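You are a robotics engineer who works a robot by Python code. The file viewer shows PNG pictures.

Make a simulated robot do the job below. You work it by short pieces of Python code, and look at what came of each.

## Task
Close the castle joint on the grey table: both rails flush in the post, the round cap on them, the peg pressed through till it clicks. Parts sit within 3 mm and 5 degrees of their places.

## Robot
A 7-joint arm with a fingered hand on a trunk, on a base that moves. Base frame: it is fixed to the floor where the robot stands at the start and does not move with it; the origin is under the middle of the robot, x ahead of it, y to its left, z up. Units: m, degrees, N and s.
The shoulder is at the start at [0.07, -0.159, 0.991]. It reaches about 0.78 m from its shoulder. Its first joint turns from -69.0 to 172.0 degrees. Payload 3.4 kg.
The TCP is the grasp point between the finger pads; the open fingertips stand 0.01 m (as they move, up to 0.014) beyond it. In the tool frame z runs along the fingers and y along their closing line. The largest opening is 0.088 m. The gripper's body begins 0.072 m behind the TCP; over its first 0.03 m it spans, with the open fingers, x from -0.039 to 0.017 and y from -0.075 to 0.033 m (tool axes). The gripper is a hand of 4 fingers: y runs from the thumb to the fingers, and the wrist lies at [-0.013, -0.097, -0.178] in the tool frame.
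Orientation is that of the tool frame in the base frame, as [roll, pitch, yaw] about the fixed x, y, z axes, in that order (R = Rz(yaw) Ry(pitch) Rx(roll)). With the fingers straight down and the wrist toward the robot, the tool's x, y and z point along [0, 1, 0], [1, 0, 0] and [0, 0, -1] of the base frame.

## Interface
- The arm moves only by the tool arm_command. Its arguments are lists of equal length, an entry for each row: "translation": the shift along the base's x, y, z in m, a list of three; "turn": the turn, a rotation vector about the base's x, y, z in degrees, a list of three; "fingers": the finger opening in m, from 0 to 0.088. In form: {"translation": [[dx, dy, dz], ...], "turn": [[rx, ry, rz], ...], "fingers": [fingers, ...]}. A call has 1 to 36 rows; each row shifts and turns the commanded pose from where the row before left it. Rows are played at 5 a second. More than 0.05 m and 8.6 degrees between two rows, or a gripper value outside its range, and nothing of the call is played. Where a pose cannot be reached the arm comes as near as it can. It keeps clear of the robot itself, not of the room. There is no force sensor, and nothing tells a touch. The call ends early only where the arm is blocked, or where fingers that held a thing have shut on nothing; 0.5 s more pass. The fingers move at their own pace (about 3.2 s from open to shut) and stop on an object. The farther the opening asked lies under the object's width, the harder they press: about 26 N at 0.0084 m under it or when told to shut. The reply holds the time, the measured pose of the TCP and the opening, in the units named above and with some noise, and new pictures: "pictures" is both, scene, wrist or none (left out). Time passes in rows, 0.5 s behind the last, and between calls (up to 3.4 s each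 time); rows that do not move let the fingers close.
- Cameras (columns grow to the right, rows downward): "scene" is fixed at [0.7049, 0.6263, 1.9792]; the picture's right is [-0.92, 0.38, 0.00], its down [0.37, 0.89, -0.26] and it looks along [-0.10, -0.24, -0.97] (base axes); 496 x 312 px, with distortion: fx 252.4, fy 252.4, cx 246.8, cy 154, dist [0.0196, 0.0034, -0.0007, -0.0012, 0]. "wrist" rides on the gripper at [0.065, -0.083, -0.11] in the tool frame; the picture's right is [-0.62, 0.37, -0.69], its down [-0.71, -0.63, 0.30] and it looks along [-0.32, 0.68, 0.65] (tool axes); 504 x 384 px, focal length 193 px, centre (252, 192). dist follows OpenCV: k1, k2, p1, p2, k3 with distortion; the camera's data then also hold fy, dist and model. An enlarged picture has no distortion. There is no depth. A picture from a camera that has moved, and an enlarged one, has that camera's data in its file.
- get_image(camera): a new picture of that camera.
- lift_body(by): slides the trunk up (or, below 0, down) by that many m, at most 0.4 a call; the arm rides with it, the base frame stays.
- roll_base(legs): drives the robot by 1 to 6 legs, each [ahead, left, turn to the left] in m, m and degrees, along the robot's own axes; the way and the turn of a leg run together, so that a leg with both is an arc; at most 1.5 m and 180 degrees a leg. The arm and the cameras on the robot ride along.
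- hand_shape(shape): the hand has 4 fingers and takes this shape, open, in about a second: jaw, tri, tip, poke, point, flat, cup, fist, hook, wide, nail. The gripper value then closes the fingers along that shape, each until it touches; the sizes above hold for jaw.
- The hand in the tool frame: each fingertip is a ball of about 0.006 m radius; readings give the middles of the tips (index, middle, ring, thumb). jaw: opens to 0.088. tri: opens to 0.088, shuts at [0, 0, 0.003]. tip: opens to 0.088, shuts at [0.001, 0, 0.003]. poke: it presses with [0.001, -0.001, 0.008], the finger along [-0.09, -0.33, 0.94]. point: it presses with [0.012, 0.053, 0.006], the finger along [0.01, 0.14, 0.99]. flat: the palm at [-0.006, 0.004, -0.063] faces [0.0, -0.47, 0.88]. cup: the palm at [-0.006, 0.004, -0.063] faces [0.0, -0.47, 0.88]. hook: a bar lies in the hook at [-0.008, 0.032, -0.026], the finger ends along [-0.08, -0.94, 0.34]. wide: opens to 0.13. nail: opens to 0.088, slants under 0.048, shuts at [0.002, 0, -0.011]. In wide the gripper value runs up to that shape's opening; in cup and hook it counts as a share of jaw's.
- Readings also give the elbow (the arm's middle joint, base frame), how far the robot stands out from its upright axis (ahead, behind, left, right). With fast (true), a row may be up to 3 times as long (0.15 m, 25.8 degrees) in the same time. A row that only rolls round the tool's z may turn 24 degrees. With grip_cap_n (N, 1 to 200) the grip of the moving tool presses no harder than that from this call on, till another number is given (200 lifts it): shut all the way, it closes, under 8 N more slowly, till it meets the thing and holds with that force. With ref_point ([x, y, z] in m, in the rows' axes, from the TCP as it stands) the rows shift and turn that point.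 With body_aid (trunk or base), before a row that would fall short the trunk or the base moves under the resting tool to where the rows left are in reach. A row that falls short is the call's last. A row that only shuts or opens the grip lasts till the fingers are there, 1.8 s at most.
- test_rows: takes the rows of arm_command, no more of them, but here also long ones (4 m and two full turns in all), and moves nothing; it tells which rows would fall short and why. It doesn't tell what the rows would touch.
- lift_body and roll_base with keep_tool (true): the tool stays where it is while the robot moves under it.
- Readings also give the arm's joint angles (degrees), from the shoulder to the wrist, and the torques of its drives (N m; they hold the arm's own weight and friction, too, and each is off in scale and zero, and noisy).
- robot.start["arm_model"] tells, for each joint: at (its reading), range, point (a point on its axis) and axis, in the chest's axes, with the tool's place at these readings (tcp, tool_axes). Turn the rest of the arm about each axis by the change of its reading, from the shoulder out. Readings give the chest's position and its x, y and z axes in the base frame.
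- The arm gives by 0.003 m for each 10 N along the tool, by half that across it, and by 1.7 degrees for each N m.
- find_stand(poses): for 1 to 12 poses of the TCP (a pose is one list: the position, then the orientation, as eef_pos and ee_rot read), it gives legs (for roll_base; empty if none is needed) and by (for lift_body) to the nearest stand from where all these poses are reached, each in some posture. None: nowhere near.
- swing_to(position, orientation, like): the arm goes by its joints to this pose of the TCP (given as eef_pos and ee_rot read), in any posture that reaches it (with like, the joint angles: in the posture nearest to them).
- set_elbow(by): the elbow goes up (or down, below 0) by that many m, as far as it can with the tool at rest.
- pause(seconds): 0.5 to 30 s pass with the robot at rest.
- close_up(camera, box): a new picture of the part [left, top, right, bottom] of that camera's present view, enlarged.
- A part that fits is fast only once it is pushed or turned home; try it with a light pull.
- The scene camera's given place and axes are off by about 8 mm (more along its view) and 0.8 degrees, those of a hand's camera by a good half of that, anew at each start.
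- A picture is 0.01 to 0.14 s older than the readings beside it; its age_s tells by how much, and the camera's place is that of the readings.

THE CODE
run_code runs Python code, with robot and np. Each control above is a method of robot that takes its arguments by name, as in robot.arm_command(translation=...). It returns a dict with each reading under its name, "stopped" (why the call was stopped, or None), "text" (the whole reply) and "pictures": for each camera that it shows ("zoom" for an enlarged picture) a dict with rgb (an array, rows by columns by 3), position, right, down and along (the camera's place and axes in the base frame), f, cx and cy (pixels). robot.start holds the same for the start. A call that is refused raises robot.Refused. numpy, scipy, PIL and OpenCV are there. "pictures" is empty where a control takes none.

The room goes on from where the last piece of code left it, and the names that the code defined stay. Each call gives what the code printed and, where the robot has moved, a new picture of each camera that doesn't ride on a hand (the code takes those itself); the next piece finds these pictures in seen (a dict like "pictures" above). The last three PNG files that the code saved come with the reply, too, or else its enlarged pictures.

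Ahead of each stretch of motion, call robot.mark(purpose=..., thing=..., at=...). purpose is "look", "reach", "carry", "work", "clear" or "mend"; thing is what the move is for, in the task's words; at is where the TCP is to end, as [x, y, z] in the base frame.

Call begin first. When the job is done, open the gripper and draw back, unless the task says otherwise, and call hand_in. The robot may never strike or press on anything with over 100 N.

Request:
begin()

```text
The code runs in /workdir/runs/start0.
time_s: 0.0
eef_pos: [0.3599, 0.1655, 1.2442]
ee_rot: [-180.0, -0.1, 90.0]
opening: 0.0877
shape: jaw
fingertips: [[0.0049, 0.0484, 0.002], [-0.0087, 0.0492, 0.0032], [-0.0231, 0.0502, -0.0004], [-0.0002, -0.05, 0.0012]]
joint angles: [158.8, -17.5, 81.2, 31.6, 121.9, 106.2, -128.7]
joint torques: [5.41, 8.21, 0.15, -3.28, -0.32, -0.3, -0.06]
elbow: [0.1698, -0.0491, 1.2276]
trunk travel left (down, up): [-0.613, 0.227]
robot x, y, heading: [-0.0002, 0.0019, -0.1]
stands out: [0.424, 0.225, 0.25, 0.225]
chest position: [-0.0006, 0.0013, 0.9894]
chest axes: [[1.0, 0.0, -0.0001], [0.0, 1.0, 0.0001], [0.0001, -0.0001, 1.0]]
at 0 s; pictures: scene
```

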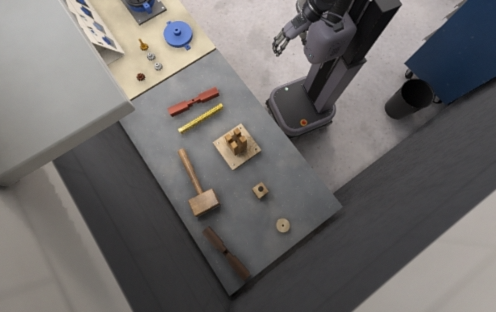

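```python
import json
from PIL import Image
s=robot.start
for k,v in s.items():
    if k not in('pictures',): print(k,v)
print({k:(v if k!='rgb' else v.shape) for k,v in s['pictures']['scene'].items()})
r=robot.close_up(camera='scene',box=[150,70,350,300])
print({k:(v if k!='rgb' else v.shape) for k,v in r['pictures']['zoom'].items()})
```

```text
stopped None
text time_s: 0.0
eef_pos: [0.3599, 0.1655, 1.2442]
ee_rot: [-180.0, -0.1, 90.0]
opening: 0.0877
shape: jaw
fingertips: [[0.0049, 0.0484, 0.002], [-0.0087, 0.0492, 0.0032], [-0.0231, 0.0502, -0.0004], [-0.0002, -0.05, 0.0012]]
joint angles: [158.8, -17.5, 81.2, 31.6, 121.9, 106.2, -128.7]
joint torques: [5.41, 8.21, 0.15, -3.28, -0.32, -0.3, -0.06]
elbow: [0.1698, -0.0491, 1.2276]
trunk travel left (down, up): [-0.613, 0.227]
robot x, y, heading: [-0.0002, 0.0019, -0.1]
stands out: [0.424, 0.225, 0.25, 0.225]
chest position: [-0.0006, 0.0013, 0.9894]
chest axes: [[1.0, 0.0, -0.0001], [0.0, 1.0, 0.0001], [0.0001, -0.0001, 1.0]]
time_s 0.0
eef_pos [0.3599, 0.1655, 1.2442]
ee_rot [-180.0, -0.1, 90.0]
opening 0.0877
shape jaw
fingertips [[0.0049, 0.0484, 0.002], [-0.0087, 0.0492, 0.0032], [-0.0231, 0.0502, -0.0004], [-0.0002, -0.05, 0.0012]]
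joint angles [158.8, -17.5, 81.2, 31.6, 121.9, 106.2, -128.7]
joint torques [5.41, 8.21, 0.15, -3.28, -0.32, -0.3, -0.06]
elbow [0.1698, -0.0491, 1.2276]
trunk travel left (down, up) [-0.613, 0.227]
robot x, y, heading [-0.0002, 0.0019, -0.1]
stands out [0.424, 0.225, 0.25, 0.225]
chest position [-0.0006, 0.0013, 0.9894]
chest axes [[1.0, 0.0, -0.0001], [0.0, 1.0, 0.0001], [0.0001, -0.0001, 1.0]]
arm_model {'at': [158.81, -17.49, 81.24, 31.57, 121.87, 106.15, -128.68], 'range': [[-66.0, 170.0], [-23.0, 147.0], [-147.0, 147.0], [2.0, 144.0], [-164.0, 164.0], [-115.0, 115.0], [-172.0, 172.0]], 'point': [[0.0699, -0.0921, 0.0003], [0.0699, -0.1587, 0.0003], [0.0988, -0.1335, 0.0749], [0.1673, -0.0477, 0.2396], [0.2007, 0.0039, 0.3156], [0.2627, 0.1529, 0.4316], [0.2958, 0.153, 0.3877]], 'axis': [[0.0, -1.0, 0.0001], [0.9324, 0.0, -0.3614], [0.3447, 0.3005, 0.8893], [-0.9381, 0.1453, 0.3145], [0.3118, 0.7496, 0.5838], [-0.6235, 0.6251, -0.4696], [0.6019, 0.0005, -0.7986]], 'slides': [False, False, False, False, False, False, False], 'tcp': [0.3596, 0.1656, 0.2538], 'tool_axes': [[-0.0002, 1.0, 0.0004], [1.0, 0.0002, 0.0001], [0.0001, 0.0004, -1.0]]}
{'position': array([0.7049, 0.6263, 1.9792]), 'right': array([-0.9236,  0.3834,  0.    ]), 'down': array([ 0.3703,  0.892 , -0.2592]), 'along': array([-0.0994, -0.2394, -0.9658]), 'f': 252.4, 'cx': 246.8, 'cy': 154.0, 'fy': 252.4, 'dist': array([ 0.0196,  0.0034, -0.0007, -0.0012,  0.    ]), 'model': 'radial', 'age_s': 0.016, 'rgb': (312, 496, 3)}
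{'position': array([0.7049, 0.6263, 1.9792]), 'right': array([-0.9236,  0.3834,  0.    ]), 'down': array([ 0.3703,  0.892 , -0.2592]), 'along': array([-0.0994, -0.2394, -0.9658]), 'f': 343.4, 'cx': 243.4, 'cy': 113.9, 'age_s': 0.016, 'rgb': (312, 496, 3)}
at 0 s; pictures: 002_zoom.png
```

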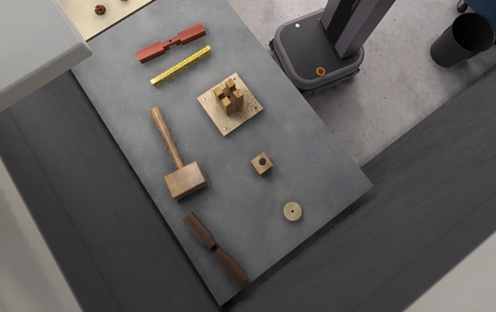

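```python
import cv2
def zoom(cx,cy,w=82.7,cam='scene'):
    h=w*(312/496 if cam=='scene' else 384/504)
    r=robot.close_up(camera=cam,box=[cx-w/2,cy-h/2,cx+w/2,cy+h/2])
    return r['pictures']['zoom']
def save(p,name,s=2):
    im=p['rgb'] if isinstance(p,dict) else p
    Image.fromarray(cv2.resize(im,None,fx=s,fy=s,interpolation=cv2.INTER_CUBIC)).save(name)
Z={}
Z['post']=zoom(237,146); Z['red']=zoom(196,108); Z['peg']=zoom(270,208,90);Z['dark']=zoom(227,253,100);Z['mallet']=zoom(198,183,120)
save(Z['post'],'a.png');save(Z['red'],'b.png');save(Z['peg'],'c.png')
```

```text
at 0 s; pictures: a.png, b.png, c.png
```

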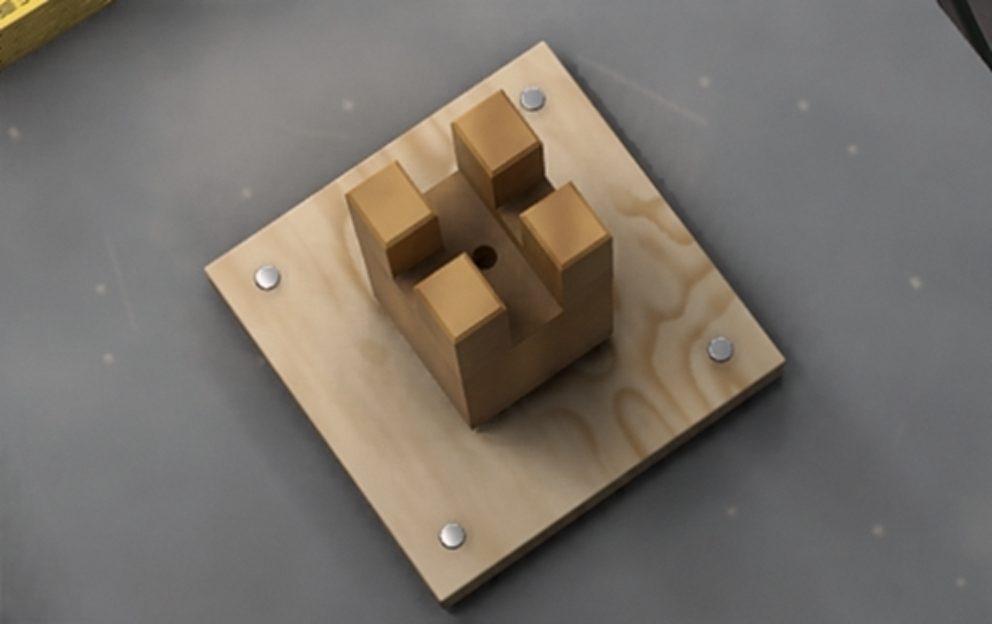

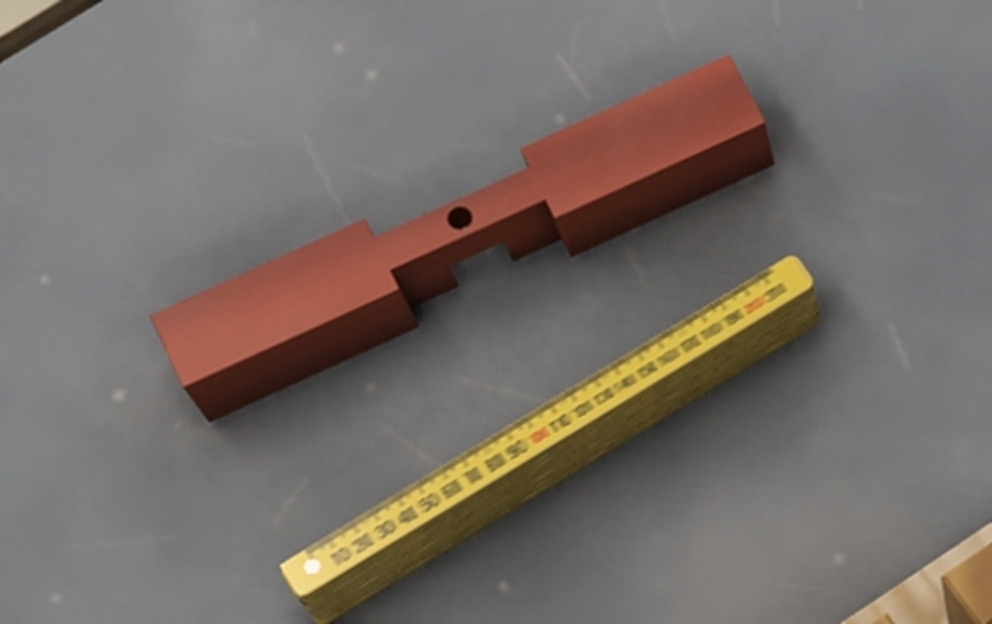

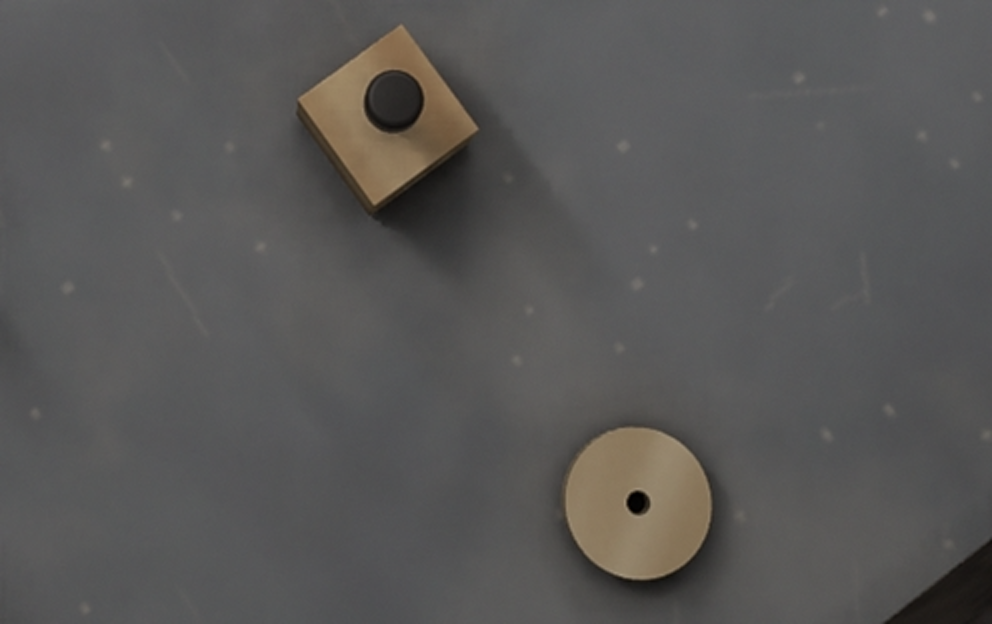

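```python
def bright(im,g=0.6): return (255*(im/255.)**g).astype(np.uint8)
save(bright(Z['dark']['rgb']),'a.png');save(Z['mallet'],'b.png')
w=robot.get_image(camera='wrist')['pictures']['wrist']; save(w,'c.png')
print({k:(v if k!='rgb' else v.shape) for k,v in w.items()})
W0=w
```

```text
{'position': array([0.2773, 0.2313, 1.3535]), 'right': array([ 0.3687, -0.6196,  0.693 ]), 'down': array([-0.6299, -0.7148, -0.304 ]), 'along': array([ 0.6837, -0.3243, -0.6538]), 'f': 193.2, 'cx': 252.0, 'cy': 192.0, 'age_s': 0.016, 'rgb': (384, 504, 3)}
at 0 s; pictures: a.png, b.png, c.png
```

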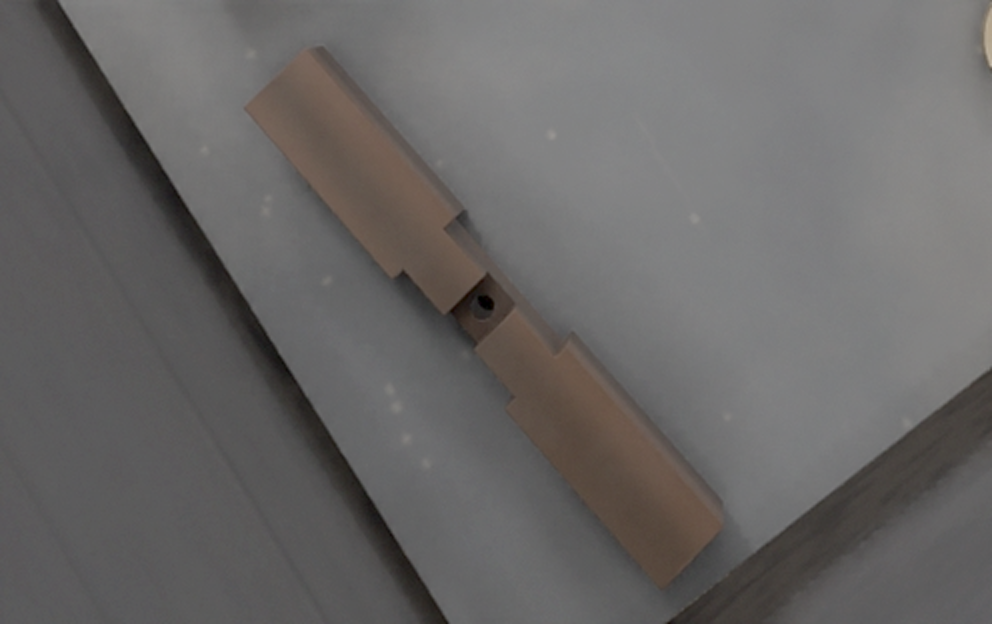

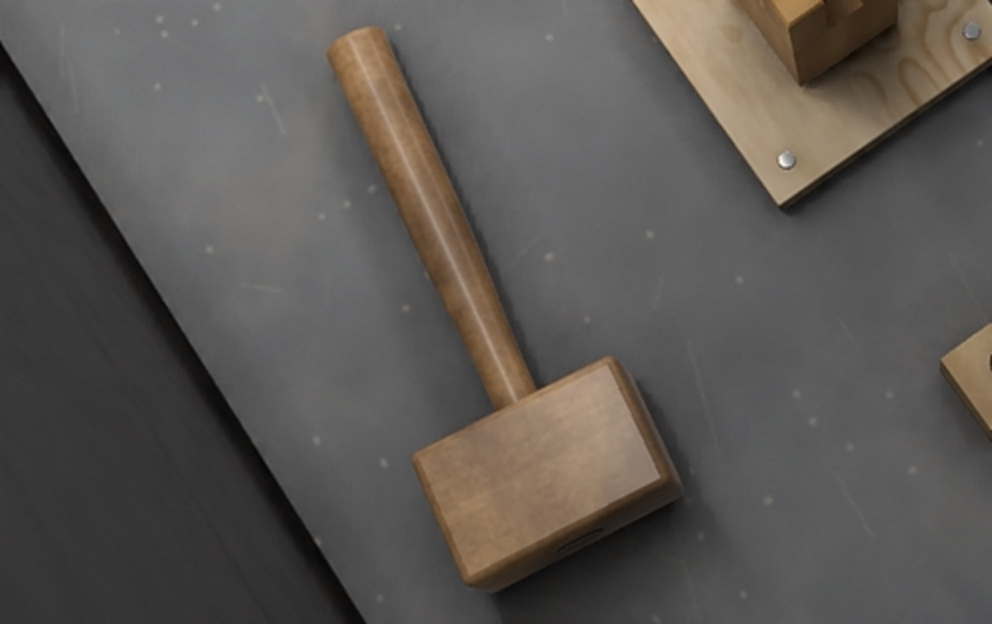

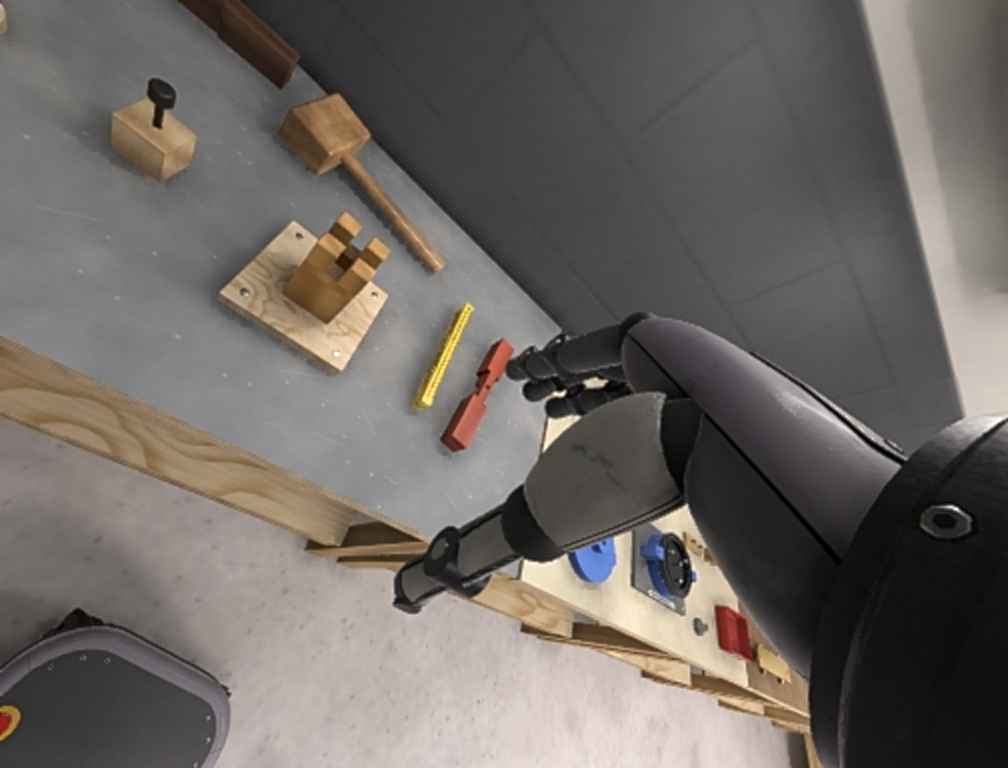

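```python
Z['wpost']=zoom(154,146,120,'wrist');Z['wpeg']=zoom(78,65,84,'wrist');Z['wred']=zoom(232,190,110,'wrist')
save(Z['wpost'],'a.png');save(Z['wpeg'],'b.png');save(Z['wred'],'c.png')
for k in Z: print(k,{a:(v if a!='rgb' else v.shape) for a,v in Z[k].items()})
```

```text
post {'position': array([0.7049, 0.6263, 1.9792]), 'right': array([-0.9236,  0.3834,  0.    ]), 'down': array([ 0.3703,  0.892 , -0.2592]), 'along': array([-0.0994, -0.2394, -0.9658]), 'f': 1511.6, 'cx': 306.2, 'cy': 203.6, 'age_s': 0.016, 'rgb': (312, 496, 3)}
red {'position': array([0.7049, 0.6263, 1.9792]), 'right': array([-0.9236,  0.3834,  0.    ]), 'down': array([ 0.3703,  0.892 , -0.2592]), 'along': array([-0.0994, -0.2394, -0.9658]), 'f': 1513.9, 'cx': 551.5, 'cy': 430.6, 'age_s': 0.016, 'rgb': (312, 496, 3)}
peg {'position': array([0.7049, 0.6263, 1.9792]), 'right': array([-0.9236,  0.3834,  0.    ]), 'down': array([ 0.3703,  0.892 , -0.2592]), 'along': array([-0.0994, -0.2394, -0.9658]), 'f': 1391.3, 'cx': 120.0, 'cy': -141.7, 'age_s': 0.016, 'rgb': (312, 496, 3)}
dark {'position': array([0.7049, 0.6263, 1.9792]), 'right': array([-0.9236,  0.3834,  0.    ]), 'down': array([ 0.3703,  0.892 , -0.2592]), 'along': array([-0.0994, -0.2394, -0.9658]), 'f': 1254.5, 'cx': 345.6, 'cy': -334.5, 'age_s': 0.016, 'rgb': (312, 496, 3)}
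mallet {'position': array([0.7049, 0.6263, 1.9792]), 'right': array([-0.9236,  0.3834,  0.    ]), 'down': array([ 0.3703,  0.892 , -0.2592]), 'along': array([-0.0994, -0.2394, -0.9658]), 'f': 1043.7, 'cx': 448.6, 'cy': 35.8, 'age_s': 0.016, 'rgb': (312, 496, 3)}
wpost {'position': array([0.2773, 0.2313, 1.3535]), 'right': array([ 0.3687, -0.6196,  0.693 ]), 'down': array([-0.6299, -0.7148, -0.304 ]), 'along': array([ 0.6837, -0.3243, -0.6538]), 'f': 811.6, 'cx': 663.6, 'cy': 385.2, 'age_s': 0.016, 'rgb': (384, 504, 3)}
wpeg {'position': array([0.2773, 0.2313, 1.3535]), 'right': array([ 0.3687, -0.6196,  0.693 ]), 'down': array([-0.6299, -0.7148, -0.304 ]), 'along': array([ 0.6837, -0.3243, -0.6538]), 'f': 1159.4, 'cx': 1296.0, 'cy': 954.0, 'age_s': 0.016, 'rgb': (384, 504, 3)}
wred {'position': array([0.2773, 0.2313, 1.3535]), 'right': array([ 0.3687, -0.6196,  0.693 ]), 'down': array([-0.6299, -0.7148, -0.304 ]), 'along': array([ 0.6837, -0.3243, -0.6538]), 'f': 885.4, 'cx': 343.6, 'cy': 201.2, 'age_s': 0.016, 'rgb': (384, 504, 3)}
at 0 s; pictures: a.png, b.png, c.png
```

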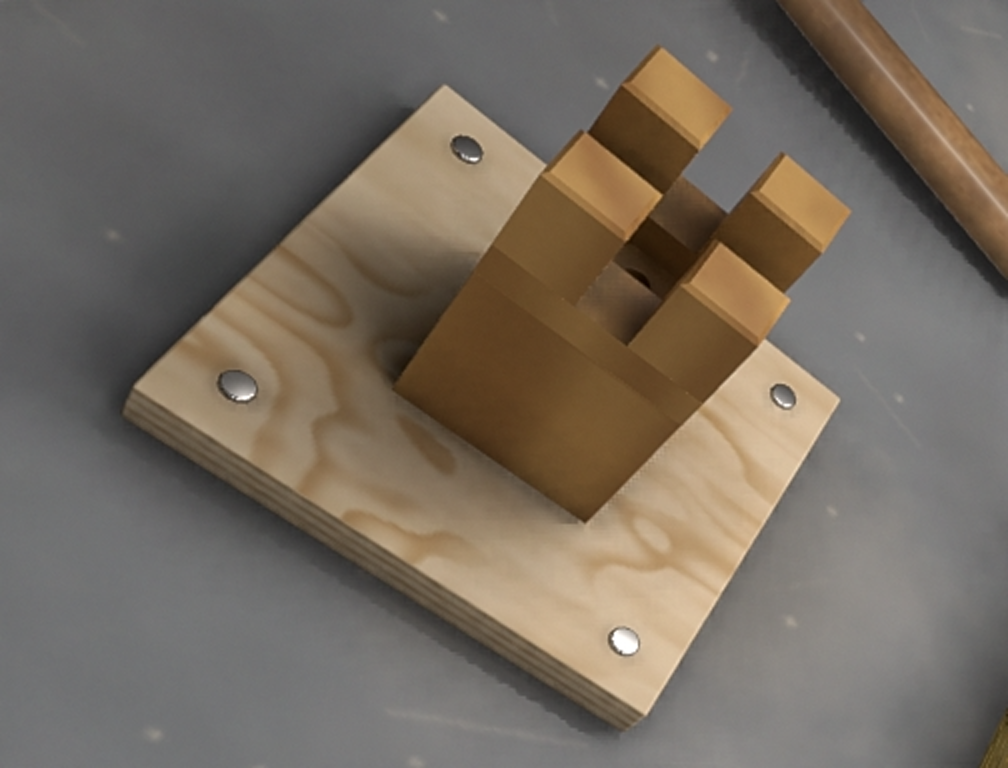

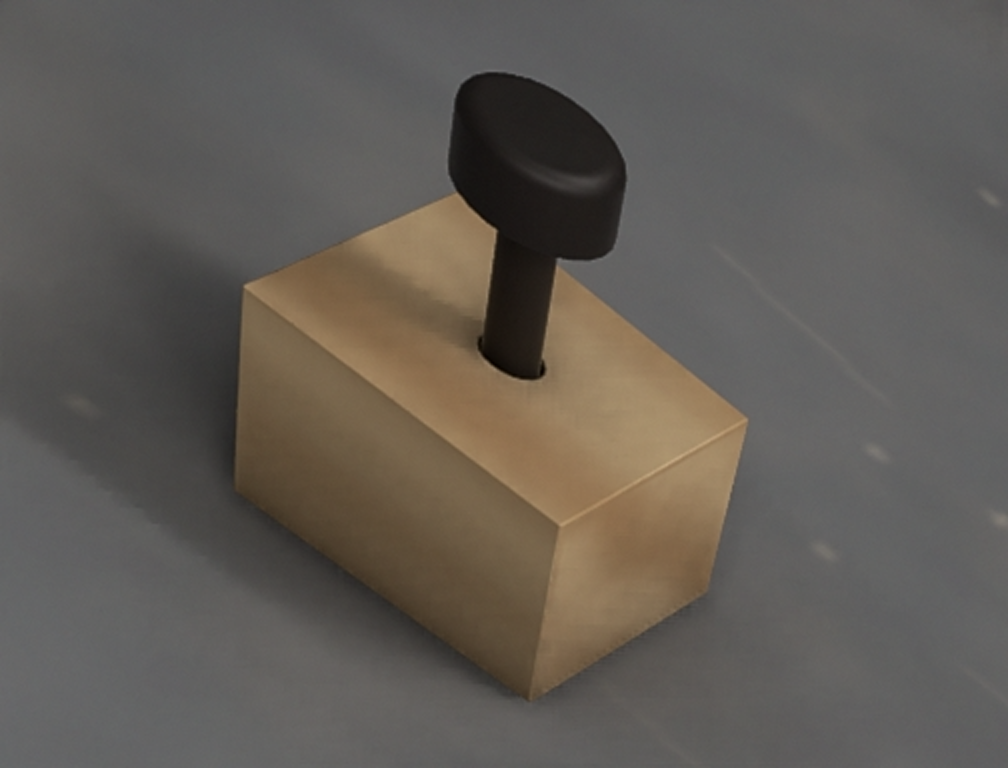

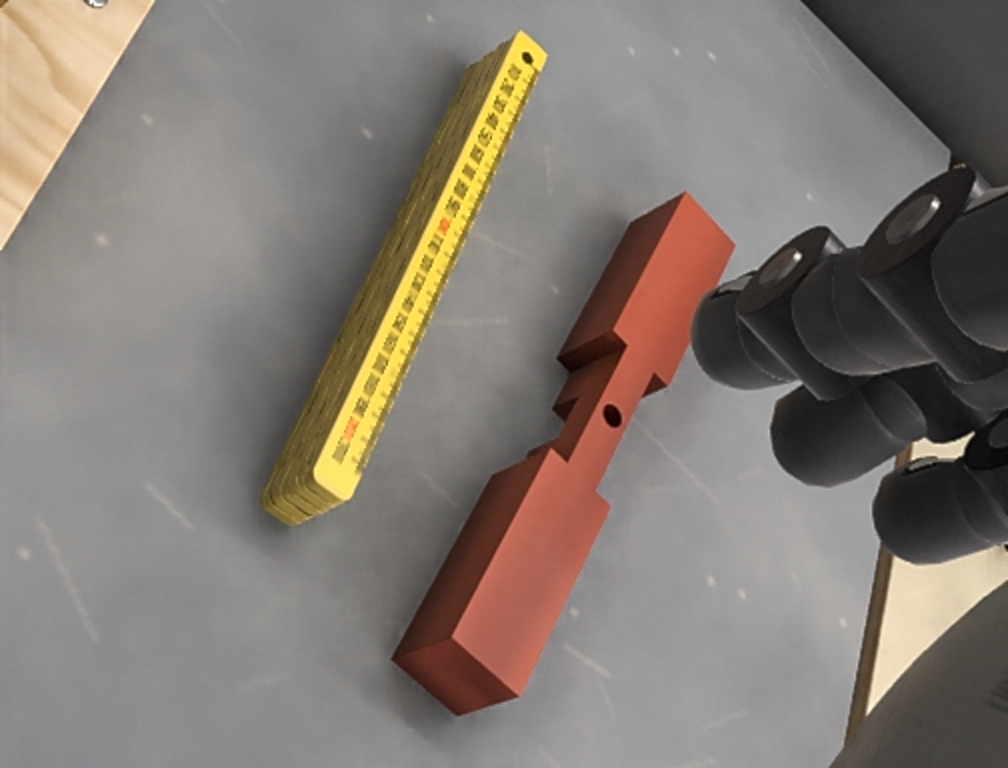

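```python
np.set_printoptions(precision=4,suppress=True,linewidth=150)
from scipy.spatial.transform import Rotation as Rot
from scipy.optimize import least_squares
def ray(p,uv,s=2):
    d=p['along']+p['right']*(uv[0]/s-p['cx'])/p['f']+p['down']*(uv[1]/s-p['cy'])/p['f']
    return np.array(p['position']),d/np.linalg.norm(d)
def tri(*obs):
    A=np.zeros((3,3));b=np.zeros(3);R=[]
    for p,uv in obs:
        o,d=ray(p,uv);M=np.eye(3)-np.outer(d,d);A+=M;b+=M@o;R.append((o,M))
    x=np.linalg.solve(A,b)
    return x,[round(float(np.linalg.norm(M@(x-o))),4) for o,M in R]
def onz(p,uv,z,s=2):
    o,d=ray(p,uv,s);return o+d*(z-o[2])/d[2]
def proj(p,X,s=2):
    d=np.asarray(X)-p['position'];z=d@p['along']
    return np.stack([(d@p['right']/z*p['f']+p['cx'])*s,(d@p['down']/z*p['f']+p['cy'])*s],-1)
C={'pl--':('post',(543,41),'wpost',(645,714)),'pl-+':('post',(785,360),'wpost',(135,385)),'pl++':('post',(443,603),'wpost',(445,85)),'pl+-':('post',(205,270),'wpost',(840,400)),
's--':('post',(532,98),'wpost',(624,640)),'s-+':('post',(720,349),'wpost',(237,386)),'s++':('post',(452,536),'wpost',(467,149)),'s+-':('post',(267,277),'wpost',(783,396)),
't--':('post',(501,90),'wpost',(757,341)),'t-+':('post',(611,237),'wpost',(547,174)),'t++':('post',(457,341),'wpost',(660,47)),'t+-':('post',(347,196),'wpost',(850,211)),
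'b-+':('post',(612,337),'wpost',(394,387)),
'r1':('red',(729,56),'wred',(519,696)),'r2':('red',(765,123),'wred',(453,637)),'r3':('red',(184,387),'wred',(686,192)),'r4':('red',(151,318),'wred',(735,245)),'rh':('red',(459,217),'wred',(612,415)),'r2b':('red',(774,163),'wred',(391,659)),
'h-+':('peg',(479,129),'wpeg',(245,287)),'h--':('peg',(402,25),'wpeg',(561,525)),'h+-':('peg',(298,100),'wpeg',(747,419)),'peg':('peg',(395,98),'wpeg',(541,128))}
for k,(a,u,b,v) in C.items(): print(k,*tri((Z[a],u),(Z[b],v)))
```

```text
pl-- [0.5589 0.2091 0.8781] [0.0027, 0.0027]
pl-+ [0.5235 0.3618 0.8773] [0.0009, 0.0009]
pl++ [0.6777 0.3983 0.8722] [0.0009, 0.0009]
pl+- [0.7136 0.2442 0.8729] [0.0024, 0.0024]
s-- [0.5719 0.2298 0.8794] [0.0027, 0.0027]
s-+ [0.5443 0.3489 0.8774] [0.0014, 0.0014]
s++ [0.6648 0.377  0.8743] [0.0017, 0.0017]
s+- [0.6924 0.2572 0.8754] [0.0028, 0.0028]
t-- [0.5947 0.2652 0.9958] [0.0026, 0.0026]
t-+ [0.5804 0.3273 0.9948] [0.001, 0.001]
t++ [0.6426 0.3417 0.9936] [0.0015, 0.0015]
t+- [0.6581 0.2794 0.9931] [0.0021, 0.0021]
b-+ [0.5803 0.3282 0.8759] [0.0011, 0.0011]
r1 [ 0.6034 -0.0022  0.8948] [0.0043, 0.0043]
r2 [0.6006 0.0307 0.8954] [0.0038, 0.0038]
r3 [0.8489 0.0477 0.89  ] [0.0042, 0.0042]
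r4 [0.8518 0.0151 0.8899] [0.0043, 0.0043]
rh [0.7261 0.0224 0.8928] [0.0048, 0.0048]
r2b [0.6002 0.0307 0.8615] [0.0043, 0.0043]
h-+ [0.5724 0.5468 0.9044] [0.0001, 0.0001]
h-- [0.5835 0.4989 0.905 ] [0.0004, 0.0004]
h+- [0.6318 0.5103 0.9037] [0.0007, 0.0007]
peg [0.6021 0.5288 0.9549] [0.0006, 0.0006]
at 0 s; pictures: none, as the robot has not moved
```

```python
Z['full']=robot.close_up(camera='scene',box=[0,0,496,312])['pictures']['zoom']
Z['robot']=zoom(315,75,240)
save(bright(Z['full']['rgb'],.8),'a.png');save(bright(Z['robot']['rgb'],.7),'b.png')
Z['wdark']=zoom(118,32,84,'wrist');save(bright(Z['wdark']['rgb']),'c.png')
for uv in [(245,107),(307,48),(724,522),(665,588),(483,306)]: print(onz(Z['dark'],uv,0.903))
print('cap',onz(Z['peg'],(638,502),0.875),np.linalg.norm(onz(Z['peg'],(566,502),0.875)-onz(Z['peg'],(712,502),0.875)))
for uv in [(217,48),(342,206),(231,296),(120,122)]: print(onz(Z['full'],uv,0.862,1))
```

```text
Traceback (most recent call last):
  File "code6", line 3, in <module>
    Z['robot']=zoom(315,75,240)
               ~~~~^^^^^^^^^^^^
  File "code2", line 5, in zoom
    r=robot.close_up(camera=cam,box=[cx-w/2,cy-h/2,cx+w/2,cy+h/2])
Refused: -0.48387096774193594 is not a number from 0 to 312
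at 0 s; pictures: 012_zoom.png
```

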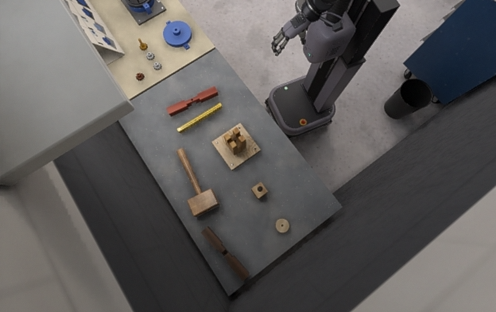

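```python
def zoom(cx,cy,w=82.7,cam='scene'):
    W,H=(496,312) if cam=='scene' else (504,384)
    h=w*H/W
    cx=min(max(cx,w/2),W-w/2);cy=min(max(cy,h/2),H-h/2)
    r=robot.close_up(camera=cam,box=[max(0,float(cx-w/2)),max(0,float(cy-h/2)),min(W,float(cx+w/2)),min(H,float(cy+h/2))])
    return r['pictures']['zoom']
Z['robot']=zoom(315,75,240)
save(bright(Z['full']['rgb'],.8),'a.png');save(bright(Z['robot']['rgb'],.7),'b.png')
Z['wdark']=zoom(118,32,84,'wrist');save(bright(Z['wdark']['rgb']),'c.png')
for uv in [(245,107),(307,48),(724,522),(665,588),(483,306)]: print(onz(Z['dark'],uv,0.903))
print('cap',onz(Z['peg'],(638,502),0.875),np.linalg.norm(onz(Z['peg'],(566,502),0.875)-onz(Z['peg'],(712,502),0.875)))
for uv in [(217,48),(342,206),(231,296),(120,122)]: print(onz(Z['full'],uv,0.862,1))
```

```text
[0.8895 0.5937 0.903 ]
[0.8579 0.5816 0.903 ]
[0.7685 0.8131 0.903 ]
[0.799  0.8262 0.903 ]
[0.8271 0.7024 0.903 ]
cap [0.5699 0.6977 0.875 ] 0.055764517910448945
[ 0.5125 -0.2247  0.862 ]
[0.2973 0.7248 0.862 ]
[0.8687 0.866  0.862 ]
[ 1.0792 -0.0201  0.862 ]
at 0 s; pictures: a.png, b.png, c.png
```

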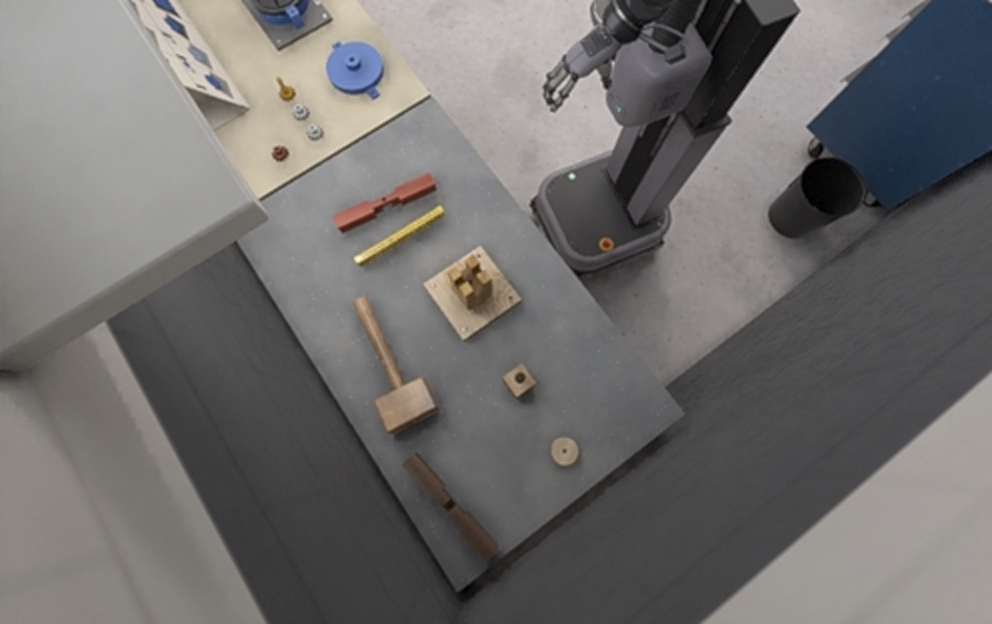

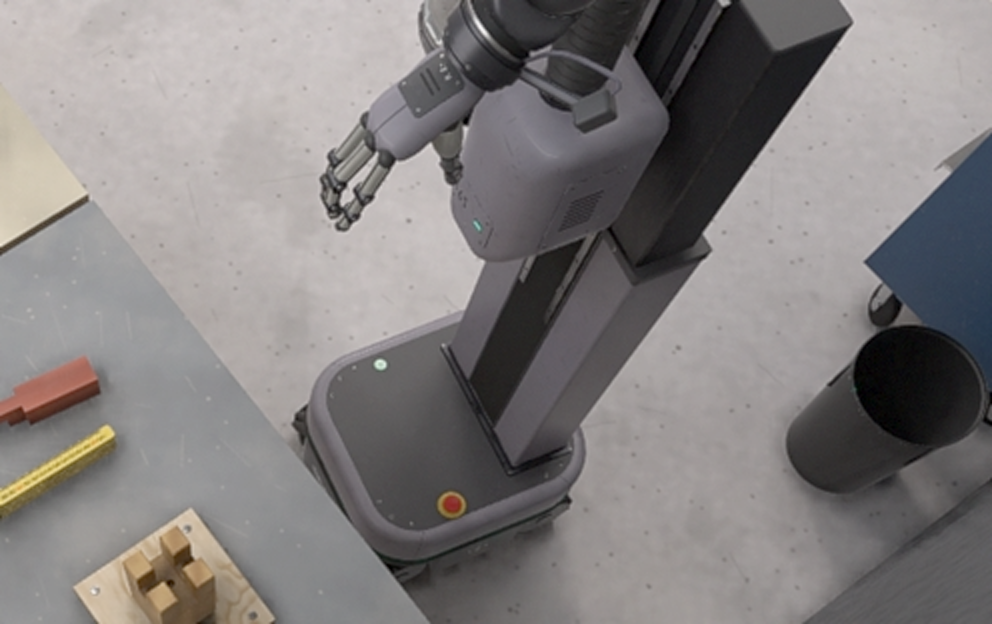

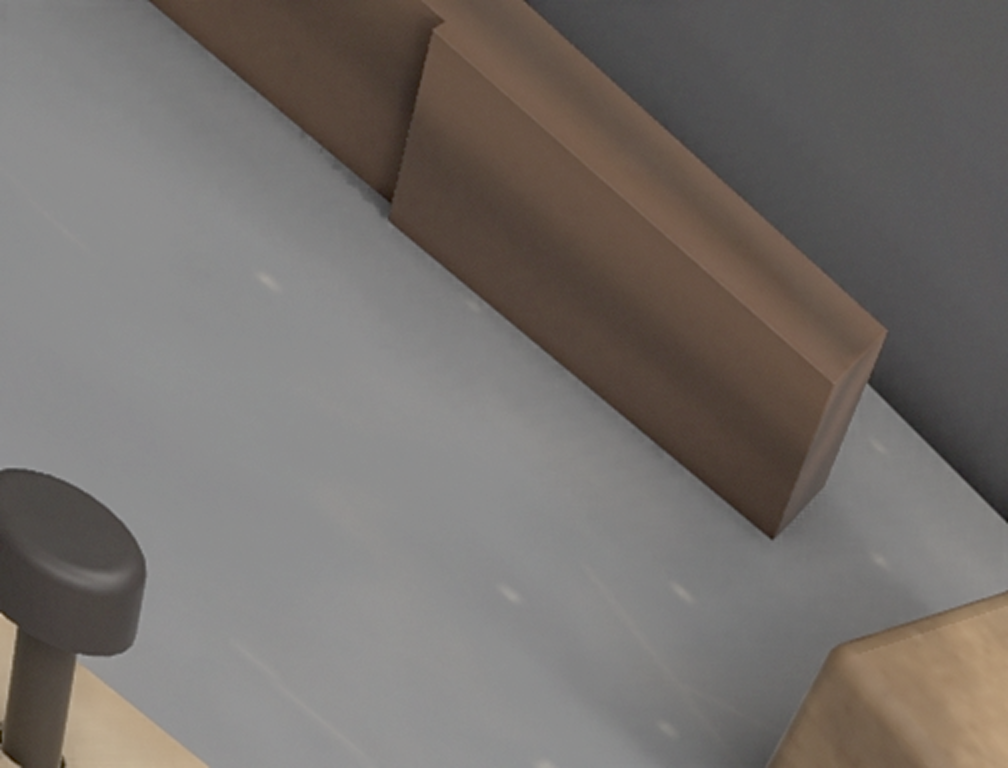

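```python
Z['wunder']=zoom(130,270,260,'wrist');save(bright(Z['wunder']['rgb'],.8),'a.png')
Z['wleg']=zoom(190,275,90,'wrist');save(bright(Z['wleg']['rgb'],.8),'b.png')
Z['wfing']=zoom(270,235,200,'wrist');save(bright(Z['wfing']['rgb'],.7),'c.png')
RT=Rot.from_euler('z',13,degrees=True).as_matrix()
print('wall',RT.T@onz(Z['full'],(668,385),0),RT.T@onz(Z['full'],(870,238),0))
print('tri dark',tri((Z['dark'],(307,48)),(Z['wdark'],(834,384))),tri((Z['dark'],(245,107)),(Z['wdark'],(887,331))))
for z in (1.3,1.4,1.5): print('cab',RT.T@onz(Z['full'],(268,215),z),RT.T@onz(Z['full'],(0,372),z))
P=[[0.827,0.702,0.895,180,0,111],[0.827,0.702,1.05,180,0,111],[0.619,0.303,0.99,180,0,103],[0.619,0.303,1.1,180,0,103],[0.726,0.022,0.885,180,0,184],[0.619,0.303,0.99,180,0,193],[0.57,0.698,0.872,180,0,103],[0.602,0.529,0.95,180,0,103]]
for p in P: p[5]=(p[5]+180)%360-180
print(robot.find_stand(poses=P)['text'])
print(robot.find_stand(poses=P[:4])['text'])
print(robot.find_stand(poses=P[2:])['text'])
```

```text
wall [0.1459 0.6705 0.    ] [-0.9427  0.6961  0.    ]
tri dark (array([0.8576, 0.5825, 0.9002]), [0.0013, 0.0013]) (array([0.8892, 0.5947, 0.8997]), [0.0014, 0.0014])
cab [0.9064 0.0011 1.3   ] [ 1.3099 -0.0062  1.3   ]
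cab [0.8948 0.0674 1.4   ] [1.2389 0.0613 1.4   ]
cab [0.8832 0.1338 1.5   ] [1.1679 0.1287 1.5   ]
legs: None
by: None
legs: [[0.15, 0.375, 0.0], [0.0, 0.0, 90.0]]
by: 0.1
legs: [[0.15, 0.3, 0.0], [0.0, 0.0, 30.0]]
by: 0.0
at 0 s; pictures: scene, a.png, b.png, c.png
```

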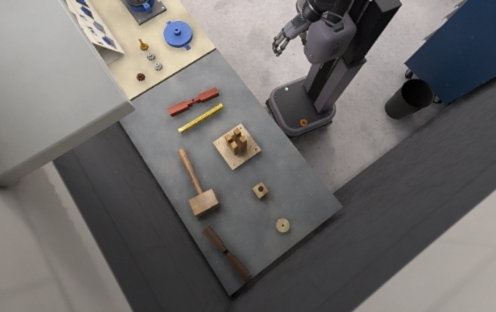

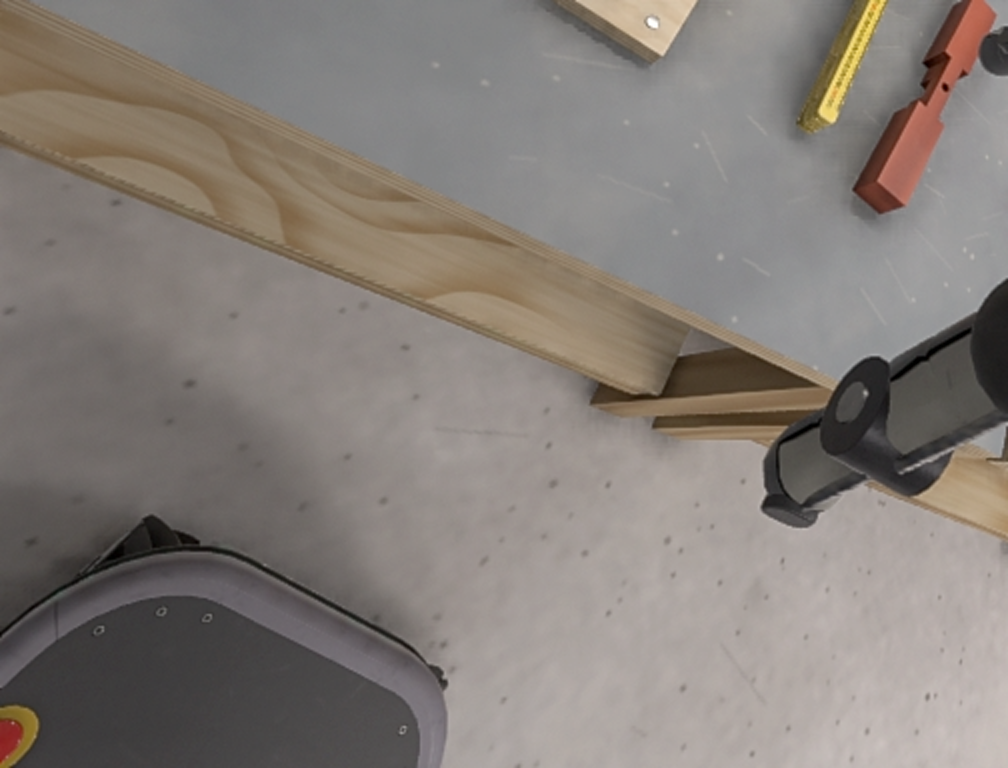

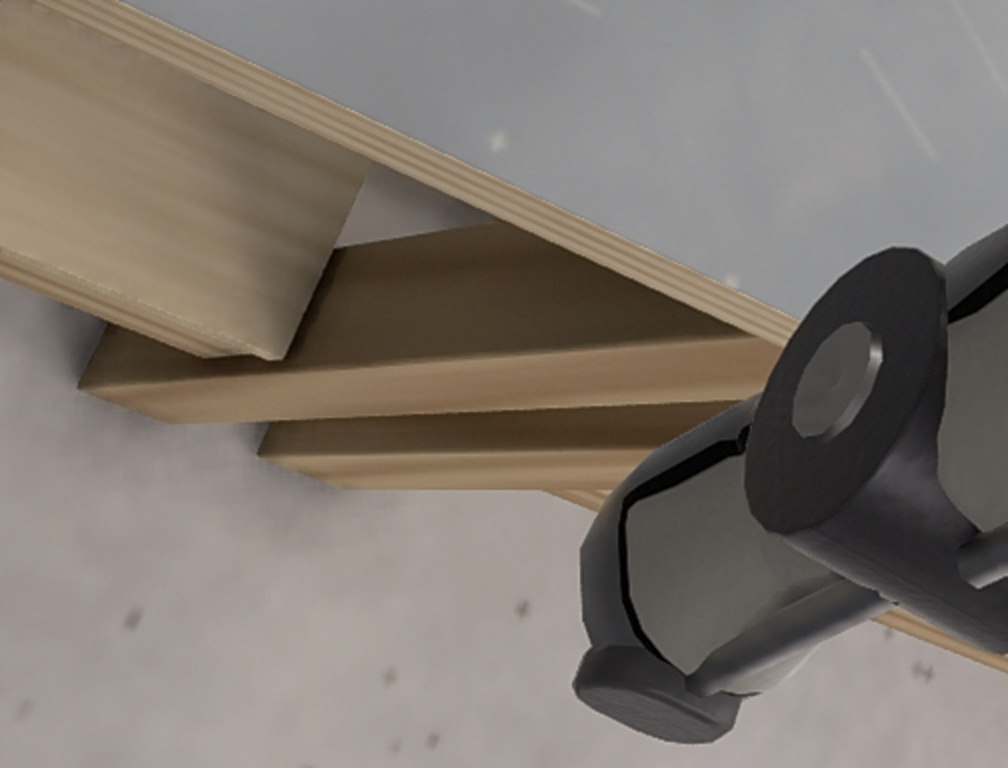

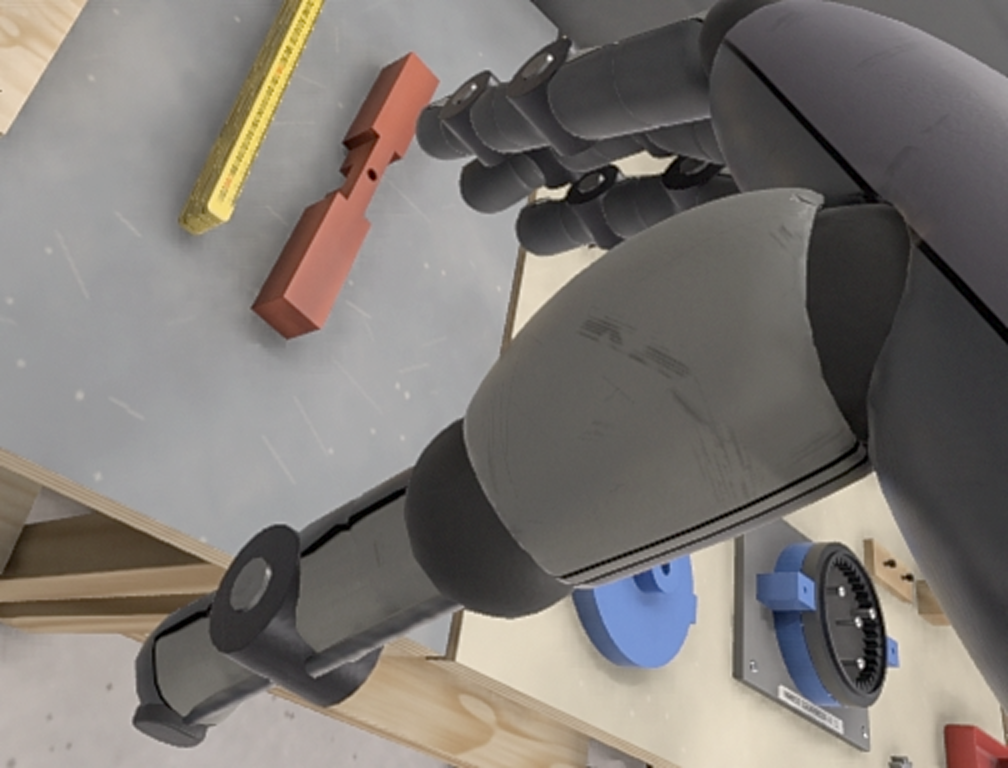

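```python
for z in (0.15,0.2,0.25,0.3): print(z,[onz(Z['robot'],uv,z)[:2] for uv in [(450,348),(512,468),(566,450),(451,505),(380,365)]])
def ony(p,uv,y):
    o,d=ray(p,uv);return o+d*(y-o[1])/d[1]
print('col',[ony(Z['robot'],uv,0.10) for uv in [(512,468),(566,450),(634,283),(709,250),(776,52),(851,22)]])
print('chest',[ony(Z['robot'],uv,0.09) for uv in [(520,258),(610,228),(667,125),(555,165)]])
print('leg',RT.T@onz(Z['wleg'],(79,387),0),RT.T@onz(Z['wleg'],(170,422),0))
am=robot.start['arm_model']
q0=np.radians(am['at']);AP=np.array(am['point']);AX=np.array(am['axis']);AX/=np.linalg.norm(AX,axis=1)[:,None]
RNG=np.radians(am['range']);TCP0=np.array(am['tcp']);TA0=np.array(am['tool_axes']).T
def rodr(a,t):
    K=np.array([[0,-a[2],a[1]],[a[2],0,-a[0]],[-a[1],a[0],0]]);return np.eye(3)+np.sin(t)*K+(1-np.cos(t))*K@K
def fk(q,full=False):
    R=np.eye(3);t=np.zeros(3);pts=[];axs=[]
    for i in range(7):
        pts.append(R@AP[i]+t);axs.append(R@AX[i])
        Ri=rodr(AX[i],q[i]-q0[i]);t=t+R@(AP[i]-Ri@AP[i]);R=R@Ri
    if full: return R@TCP0+t,R@TA0,np.array(pts),np.array(axs)
    return R@TCP0+t,R@TA0
p,R,pts,axs=fk(np.zeros(7),True);print(p,R,pts,axs,sep='\n')
```

```text
0.15 [array([-0.1269, -0.1853]), array([-0.1244,  0.087 ]), array([-0.2354,  0.0932]), array([0.0142, 0.1102]), array([ 0.0143, -0.2041])]
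0.2 [array([-0.1042, -0.1631]), array([-0.1018,  0.1017]), array([-0.2097,  0.1077]), array([0.0331, 0.1243]), array([ 0.0332, -0.1814])]
0.25 [array([-0.0814, -0.1409]), array([-0.0791,  0.1165]), array([-0.184 ,  0.1223]), array([0.052 , 0.1384]), array([ 0.0521, -0.1587])]
0.3 [array([-0.0587, -0.1187]), array([-0.0564,  0.1312]), array([-0.1583,  0.1369]), array([0.0709, 0.1525]), array([ 0.0709, -0.136 ])]
col [array([-0.1044,  0.1   ,  0.1942]), array([-0.2233,  0.1   ,  0.1735]), array([-0.1036,  0.1   ,  0.7781]), array([-0.208 ,  0.1   ,  0.7912]), array([-0.0882,  0.1   ,  1.162 ]), array([-0.1674,  0.1   ,  1.1665])]
chest [array([0.106 , 0.09  , 0.9342]), array([-0.0132,  0.09  ,  0.9258]), array([-0.0102,  0.09  ,  1.091 ]), array([0.1168, 0.09  , 1.0927])]
leg [ 0.4947 -0.2556  0.    ] [ 0.4945 -0.3105  0.    ]
[ 0.0403 -0.1463 -0.772 ]
[[-0.0001  0.7986 -0.6018]
 [ 1.     -0.0001 -0.0003]
 [-0.0003 -0.6018 -0.7986]]
[[ 0.0699 -0.0921  0.0003]
 [ 0.0699 -0.1587  0.0003]
 [ 0.0699 -0.1587 -0.0836]
 [ 0.0413 -0.1588 -0.2794]
 [ 0.07   -0.1587 -0.3729]
 [ 0.07   -0.1588 -0.5716]
 [ 0.0699 -0.1588 -0.6266]]
[[ 0.     -1.      0.0001]
 [-1.      0.     -0.0001]
 [ 0.0001 -0.0002 -1.    ]
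 [-0.      1.     -0.0002]
 [-0.0001 -0.0002 -1.    ]
 [-0.     -1.      0.0002]
 [-0.     -0.0002 -1.    ]]
at 0 s; pictures: none, as the robot has not moved
```

```python
S0=np.array([0.0699,-0.1587,0.0003]);U0=np.array([-0.0286,0,-0.2797]);F0=np.array([0.0286,0,-0.2922])
p00,R00=fk(np.zeros(7));WT=R00.T@(S0+U0+F0-p00)
q4s=np.radians(np.linspace(-12,175,800))
def Ry(t): return rodr([0,1,0],t)
def Rz(d): return rodr([0,0,1],np.radians(d))
dq=np.array([np.linalg.norm(U0+Ry(t)@F0) for t in q4s]);print(np.degrees(q4s[dq.argmax()]),dq.max(),np.interp(np.radians([2,20,40,144]),q4s,dq))
im=dq.argmax()
PS=np.radians(np.arange(-180,180,6))
def ikall(p,R):
    W=p+R@WT-S0;d=np.linalg.norm(W)
    if d>dq.max() or d<dq.min(): return None
    q4=np.interp(-d,-dq[im:],q4s[im:]);w0=U0+Ry(q4)@F0;w0/=np.linalg.norm(w0);n=W/d
    e0=U0-(U0@w0)*w0;e0/=np.linalg.norm(e0)
    a=np.array([0,0,-1.])+n[2]*n;a/=np.linalg.norm(a);b=np.cross(n,a)
    e=np.cos(PS)[:,None]*a+np.sin(PS)[:,None]*b
    B=np.stack([np.broadcast_to(n,e.shape),e,np.cross(n,e)],-1);A=np.stack([w0,e0,np.cross(w0,e0)],-1)
    R03=B@A.T
    q123=-Rot.from_matrix(R03).as_euler('YXZ')
    R47=np.transpose(R03@Ry(q4),(0,2,1))@(R@R00.T)
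    z=Rot.from_matrix(R47).as_euler('ZYZ');q567=np.stack([np.pi-z[:,0],z[:,1],np.pi-z[:,2]],-1)
    q=np.concatenate([q123,np.full((len(PS),1),q4),q567],1);q=(q+np.pi)%(2*np.pi)-np.pi
    return q,S0+R03@U0
def margin(q): return np.degrees(np.minimum(q-RNG[:,0],RNG[:,1]-q).min(-1))
def Rt(yaw): return Rot.from_euler('xyz',[180,0,yaw],degrees=True).as_matrix()
def best(st,pose):
    c=np.array([st[0],st[1],st[3]]);Rb=Rz(st[2])
    r=ikall(Rb.T@(np.array(pose[:3])-c),Rb.T@Rt(pose[3]))
    if r is None: return -99,None,None
    q,E=r;m=margin(q);E=E@Rb.T+c;m=np.minimum(m,np.degrees(q[:,3])-22);m[E[:,2]<1.03]=-50
    i=m.argmax();return m[i],np.degrees(q[i]).round(),E[i]
# table frame poses
PD=[[0.970,0.452,0.885,98],[0.97,0.452,1.0,98],[0.671,0.110,0.975,90],[0.671,0.110,1.05,90]]
PR1=[[0.667,-0.134,0.88,-9],[0.625,0.156,0.98,0],[0.625,0.156,1.05,0]]
PR2=[[0.757,-0.148,0.88,171],[0.717,0.156,0.98,180],[0.717,0.156,1.05,180]]
import itertools,warnings,time
warnings.filterwarnings('ignore')
t=time.time();res=[]
for x,y,h,z in itertools.product([0.15,0.19,0.23,0.27,0.31],[0.1,0.15,0.2,0.25,0.3],[0,15,30,45,60,75,90],[1.0,1.1,1.2]):
    if np.hypot(x-0.49,y-0.55)<0.34: continue
    st=(x,y,h,z);md=min(best(st,p)[0] for p in PD)
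    if md<0: continue
    res.append((st,md,min(best(st,p)[0] for p in PR1),min(best(st,p)[0] for p in PR2)))
print(time.time()-t)
for key in (lambda r:-r[1],lambda r:-min(r[1],r[2]),lambda r:-min(r[1],r[3])):
    for r in sorted(res,key=key)[:10]: print(r[0],np.round(r[1:]))
    print()
```

```text
11.404255319148938 0.574754715910324 [0.5728 0.5731 0.557  0.2314]
0.6984937191009521
(0.19, 0.25, 90, 1.2) [ 20.   9. -99.]
(0.19, 0.3, 75, 1.2) [ 19.   7. -99.]
(0.19, 0.3, 90, 1.2) [ 17.  13. -99.]
(0.19, 0.3, 75, 1.1) [ 15.   8. -99.]
(0.23, 0.3, 60, 1.0) [ 14.   7. -99.]
(0.19, 0.3, 60, 1.0) [ 13.  15. -99.]
(0.23, 0.25, 90, 1.2) [ 13.   1. -99.]
(0.19, 0.2, 90, 1.1) [ 13.   8. -99.]
(0.23, 0.3, 75, 1.2) [ 13.  -1. -99.]
(0.23, 0.25, 75, 1.0) [ 12.   7. -99.]

(0.19, 0.3, 60, 1.0) [ 13.  15. -99.]
(0.19, 0.3, 90, 1.2) [ 17.  13. -99.]
(0.19, 0.25, 75, 1.0) [ 11.  13. -99.]
(0.19, 0.25, 90, 1.2) [ 20.   9. -99.]
(0.19, 0.3, 75, 1.1) [ 15.   8. -99.]
(0.19, 0.2, 90, 1.1) [ 13.   8. -99.]
(0.19, 0.2, 90, 1.2) [  9.   8. -99.]
(0.19, 0.25, 90, 1.1) [  7.   9. -99.]
(0.23, 0.25, 75, 1.0) [ 12.   7. -99.]
(0.23, 0.3, 60, 1.0) [ 14.   7. -99.]

(0.23, 0.25, 45, 1.0) [ 5. -6.  3.]
(0.23, 0.2, 60, 1.0) [  3.  -4. -23.]
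(0.27, 0.15, 90, 1.0) [  3.  -2. -32.]
(0.27, 0.2, 75, 1.0) [  2.   1. -33.]
(0.23, 0.15, 75, 1.0) [  3.   8. -33.]
(0.27, 0.25, 60, 1.0) [  2.   0. -35.]
(0.15, 0.3, 75, 1.1) [  6.  17. -99.]
(0.19, 0.15, 90, 1.1) [  2.   9. -99.]
(0.19, 0.2, 75, 1.1) [  5.   6. -99.]
(0.19, 0.2, 75, 1.2) [  4.   5. -99.]
at 0 s; pictures: none, as the robot has not moved
```

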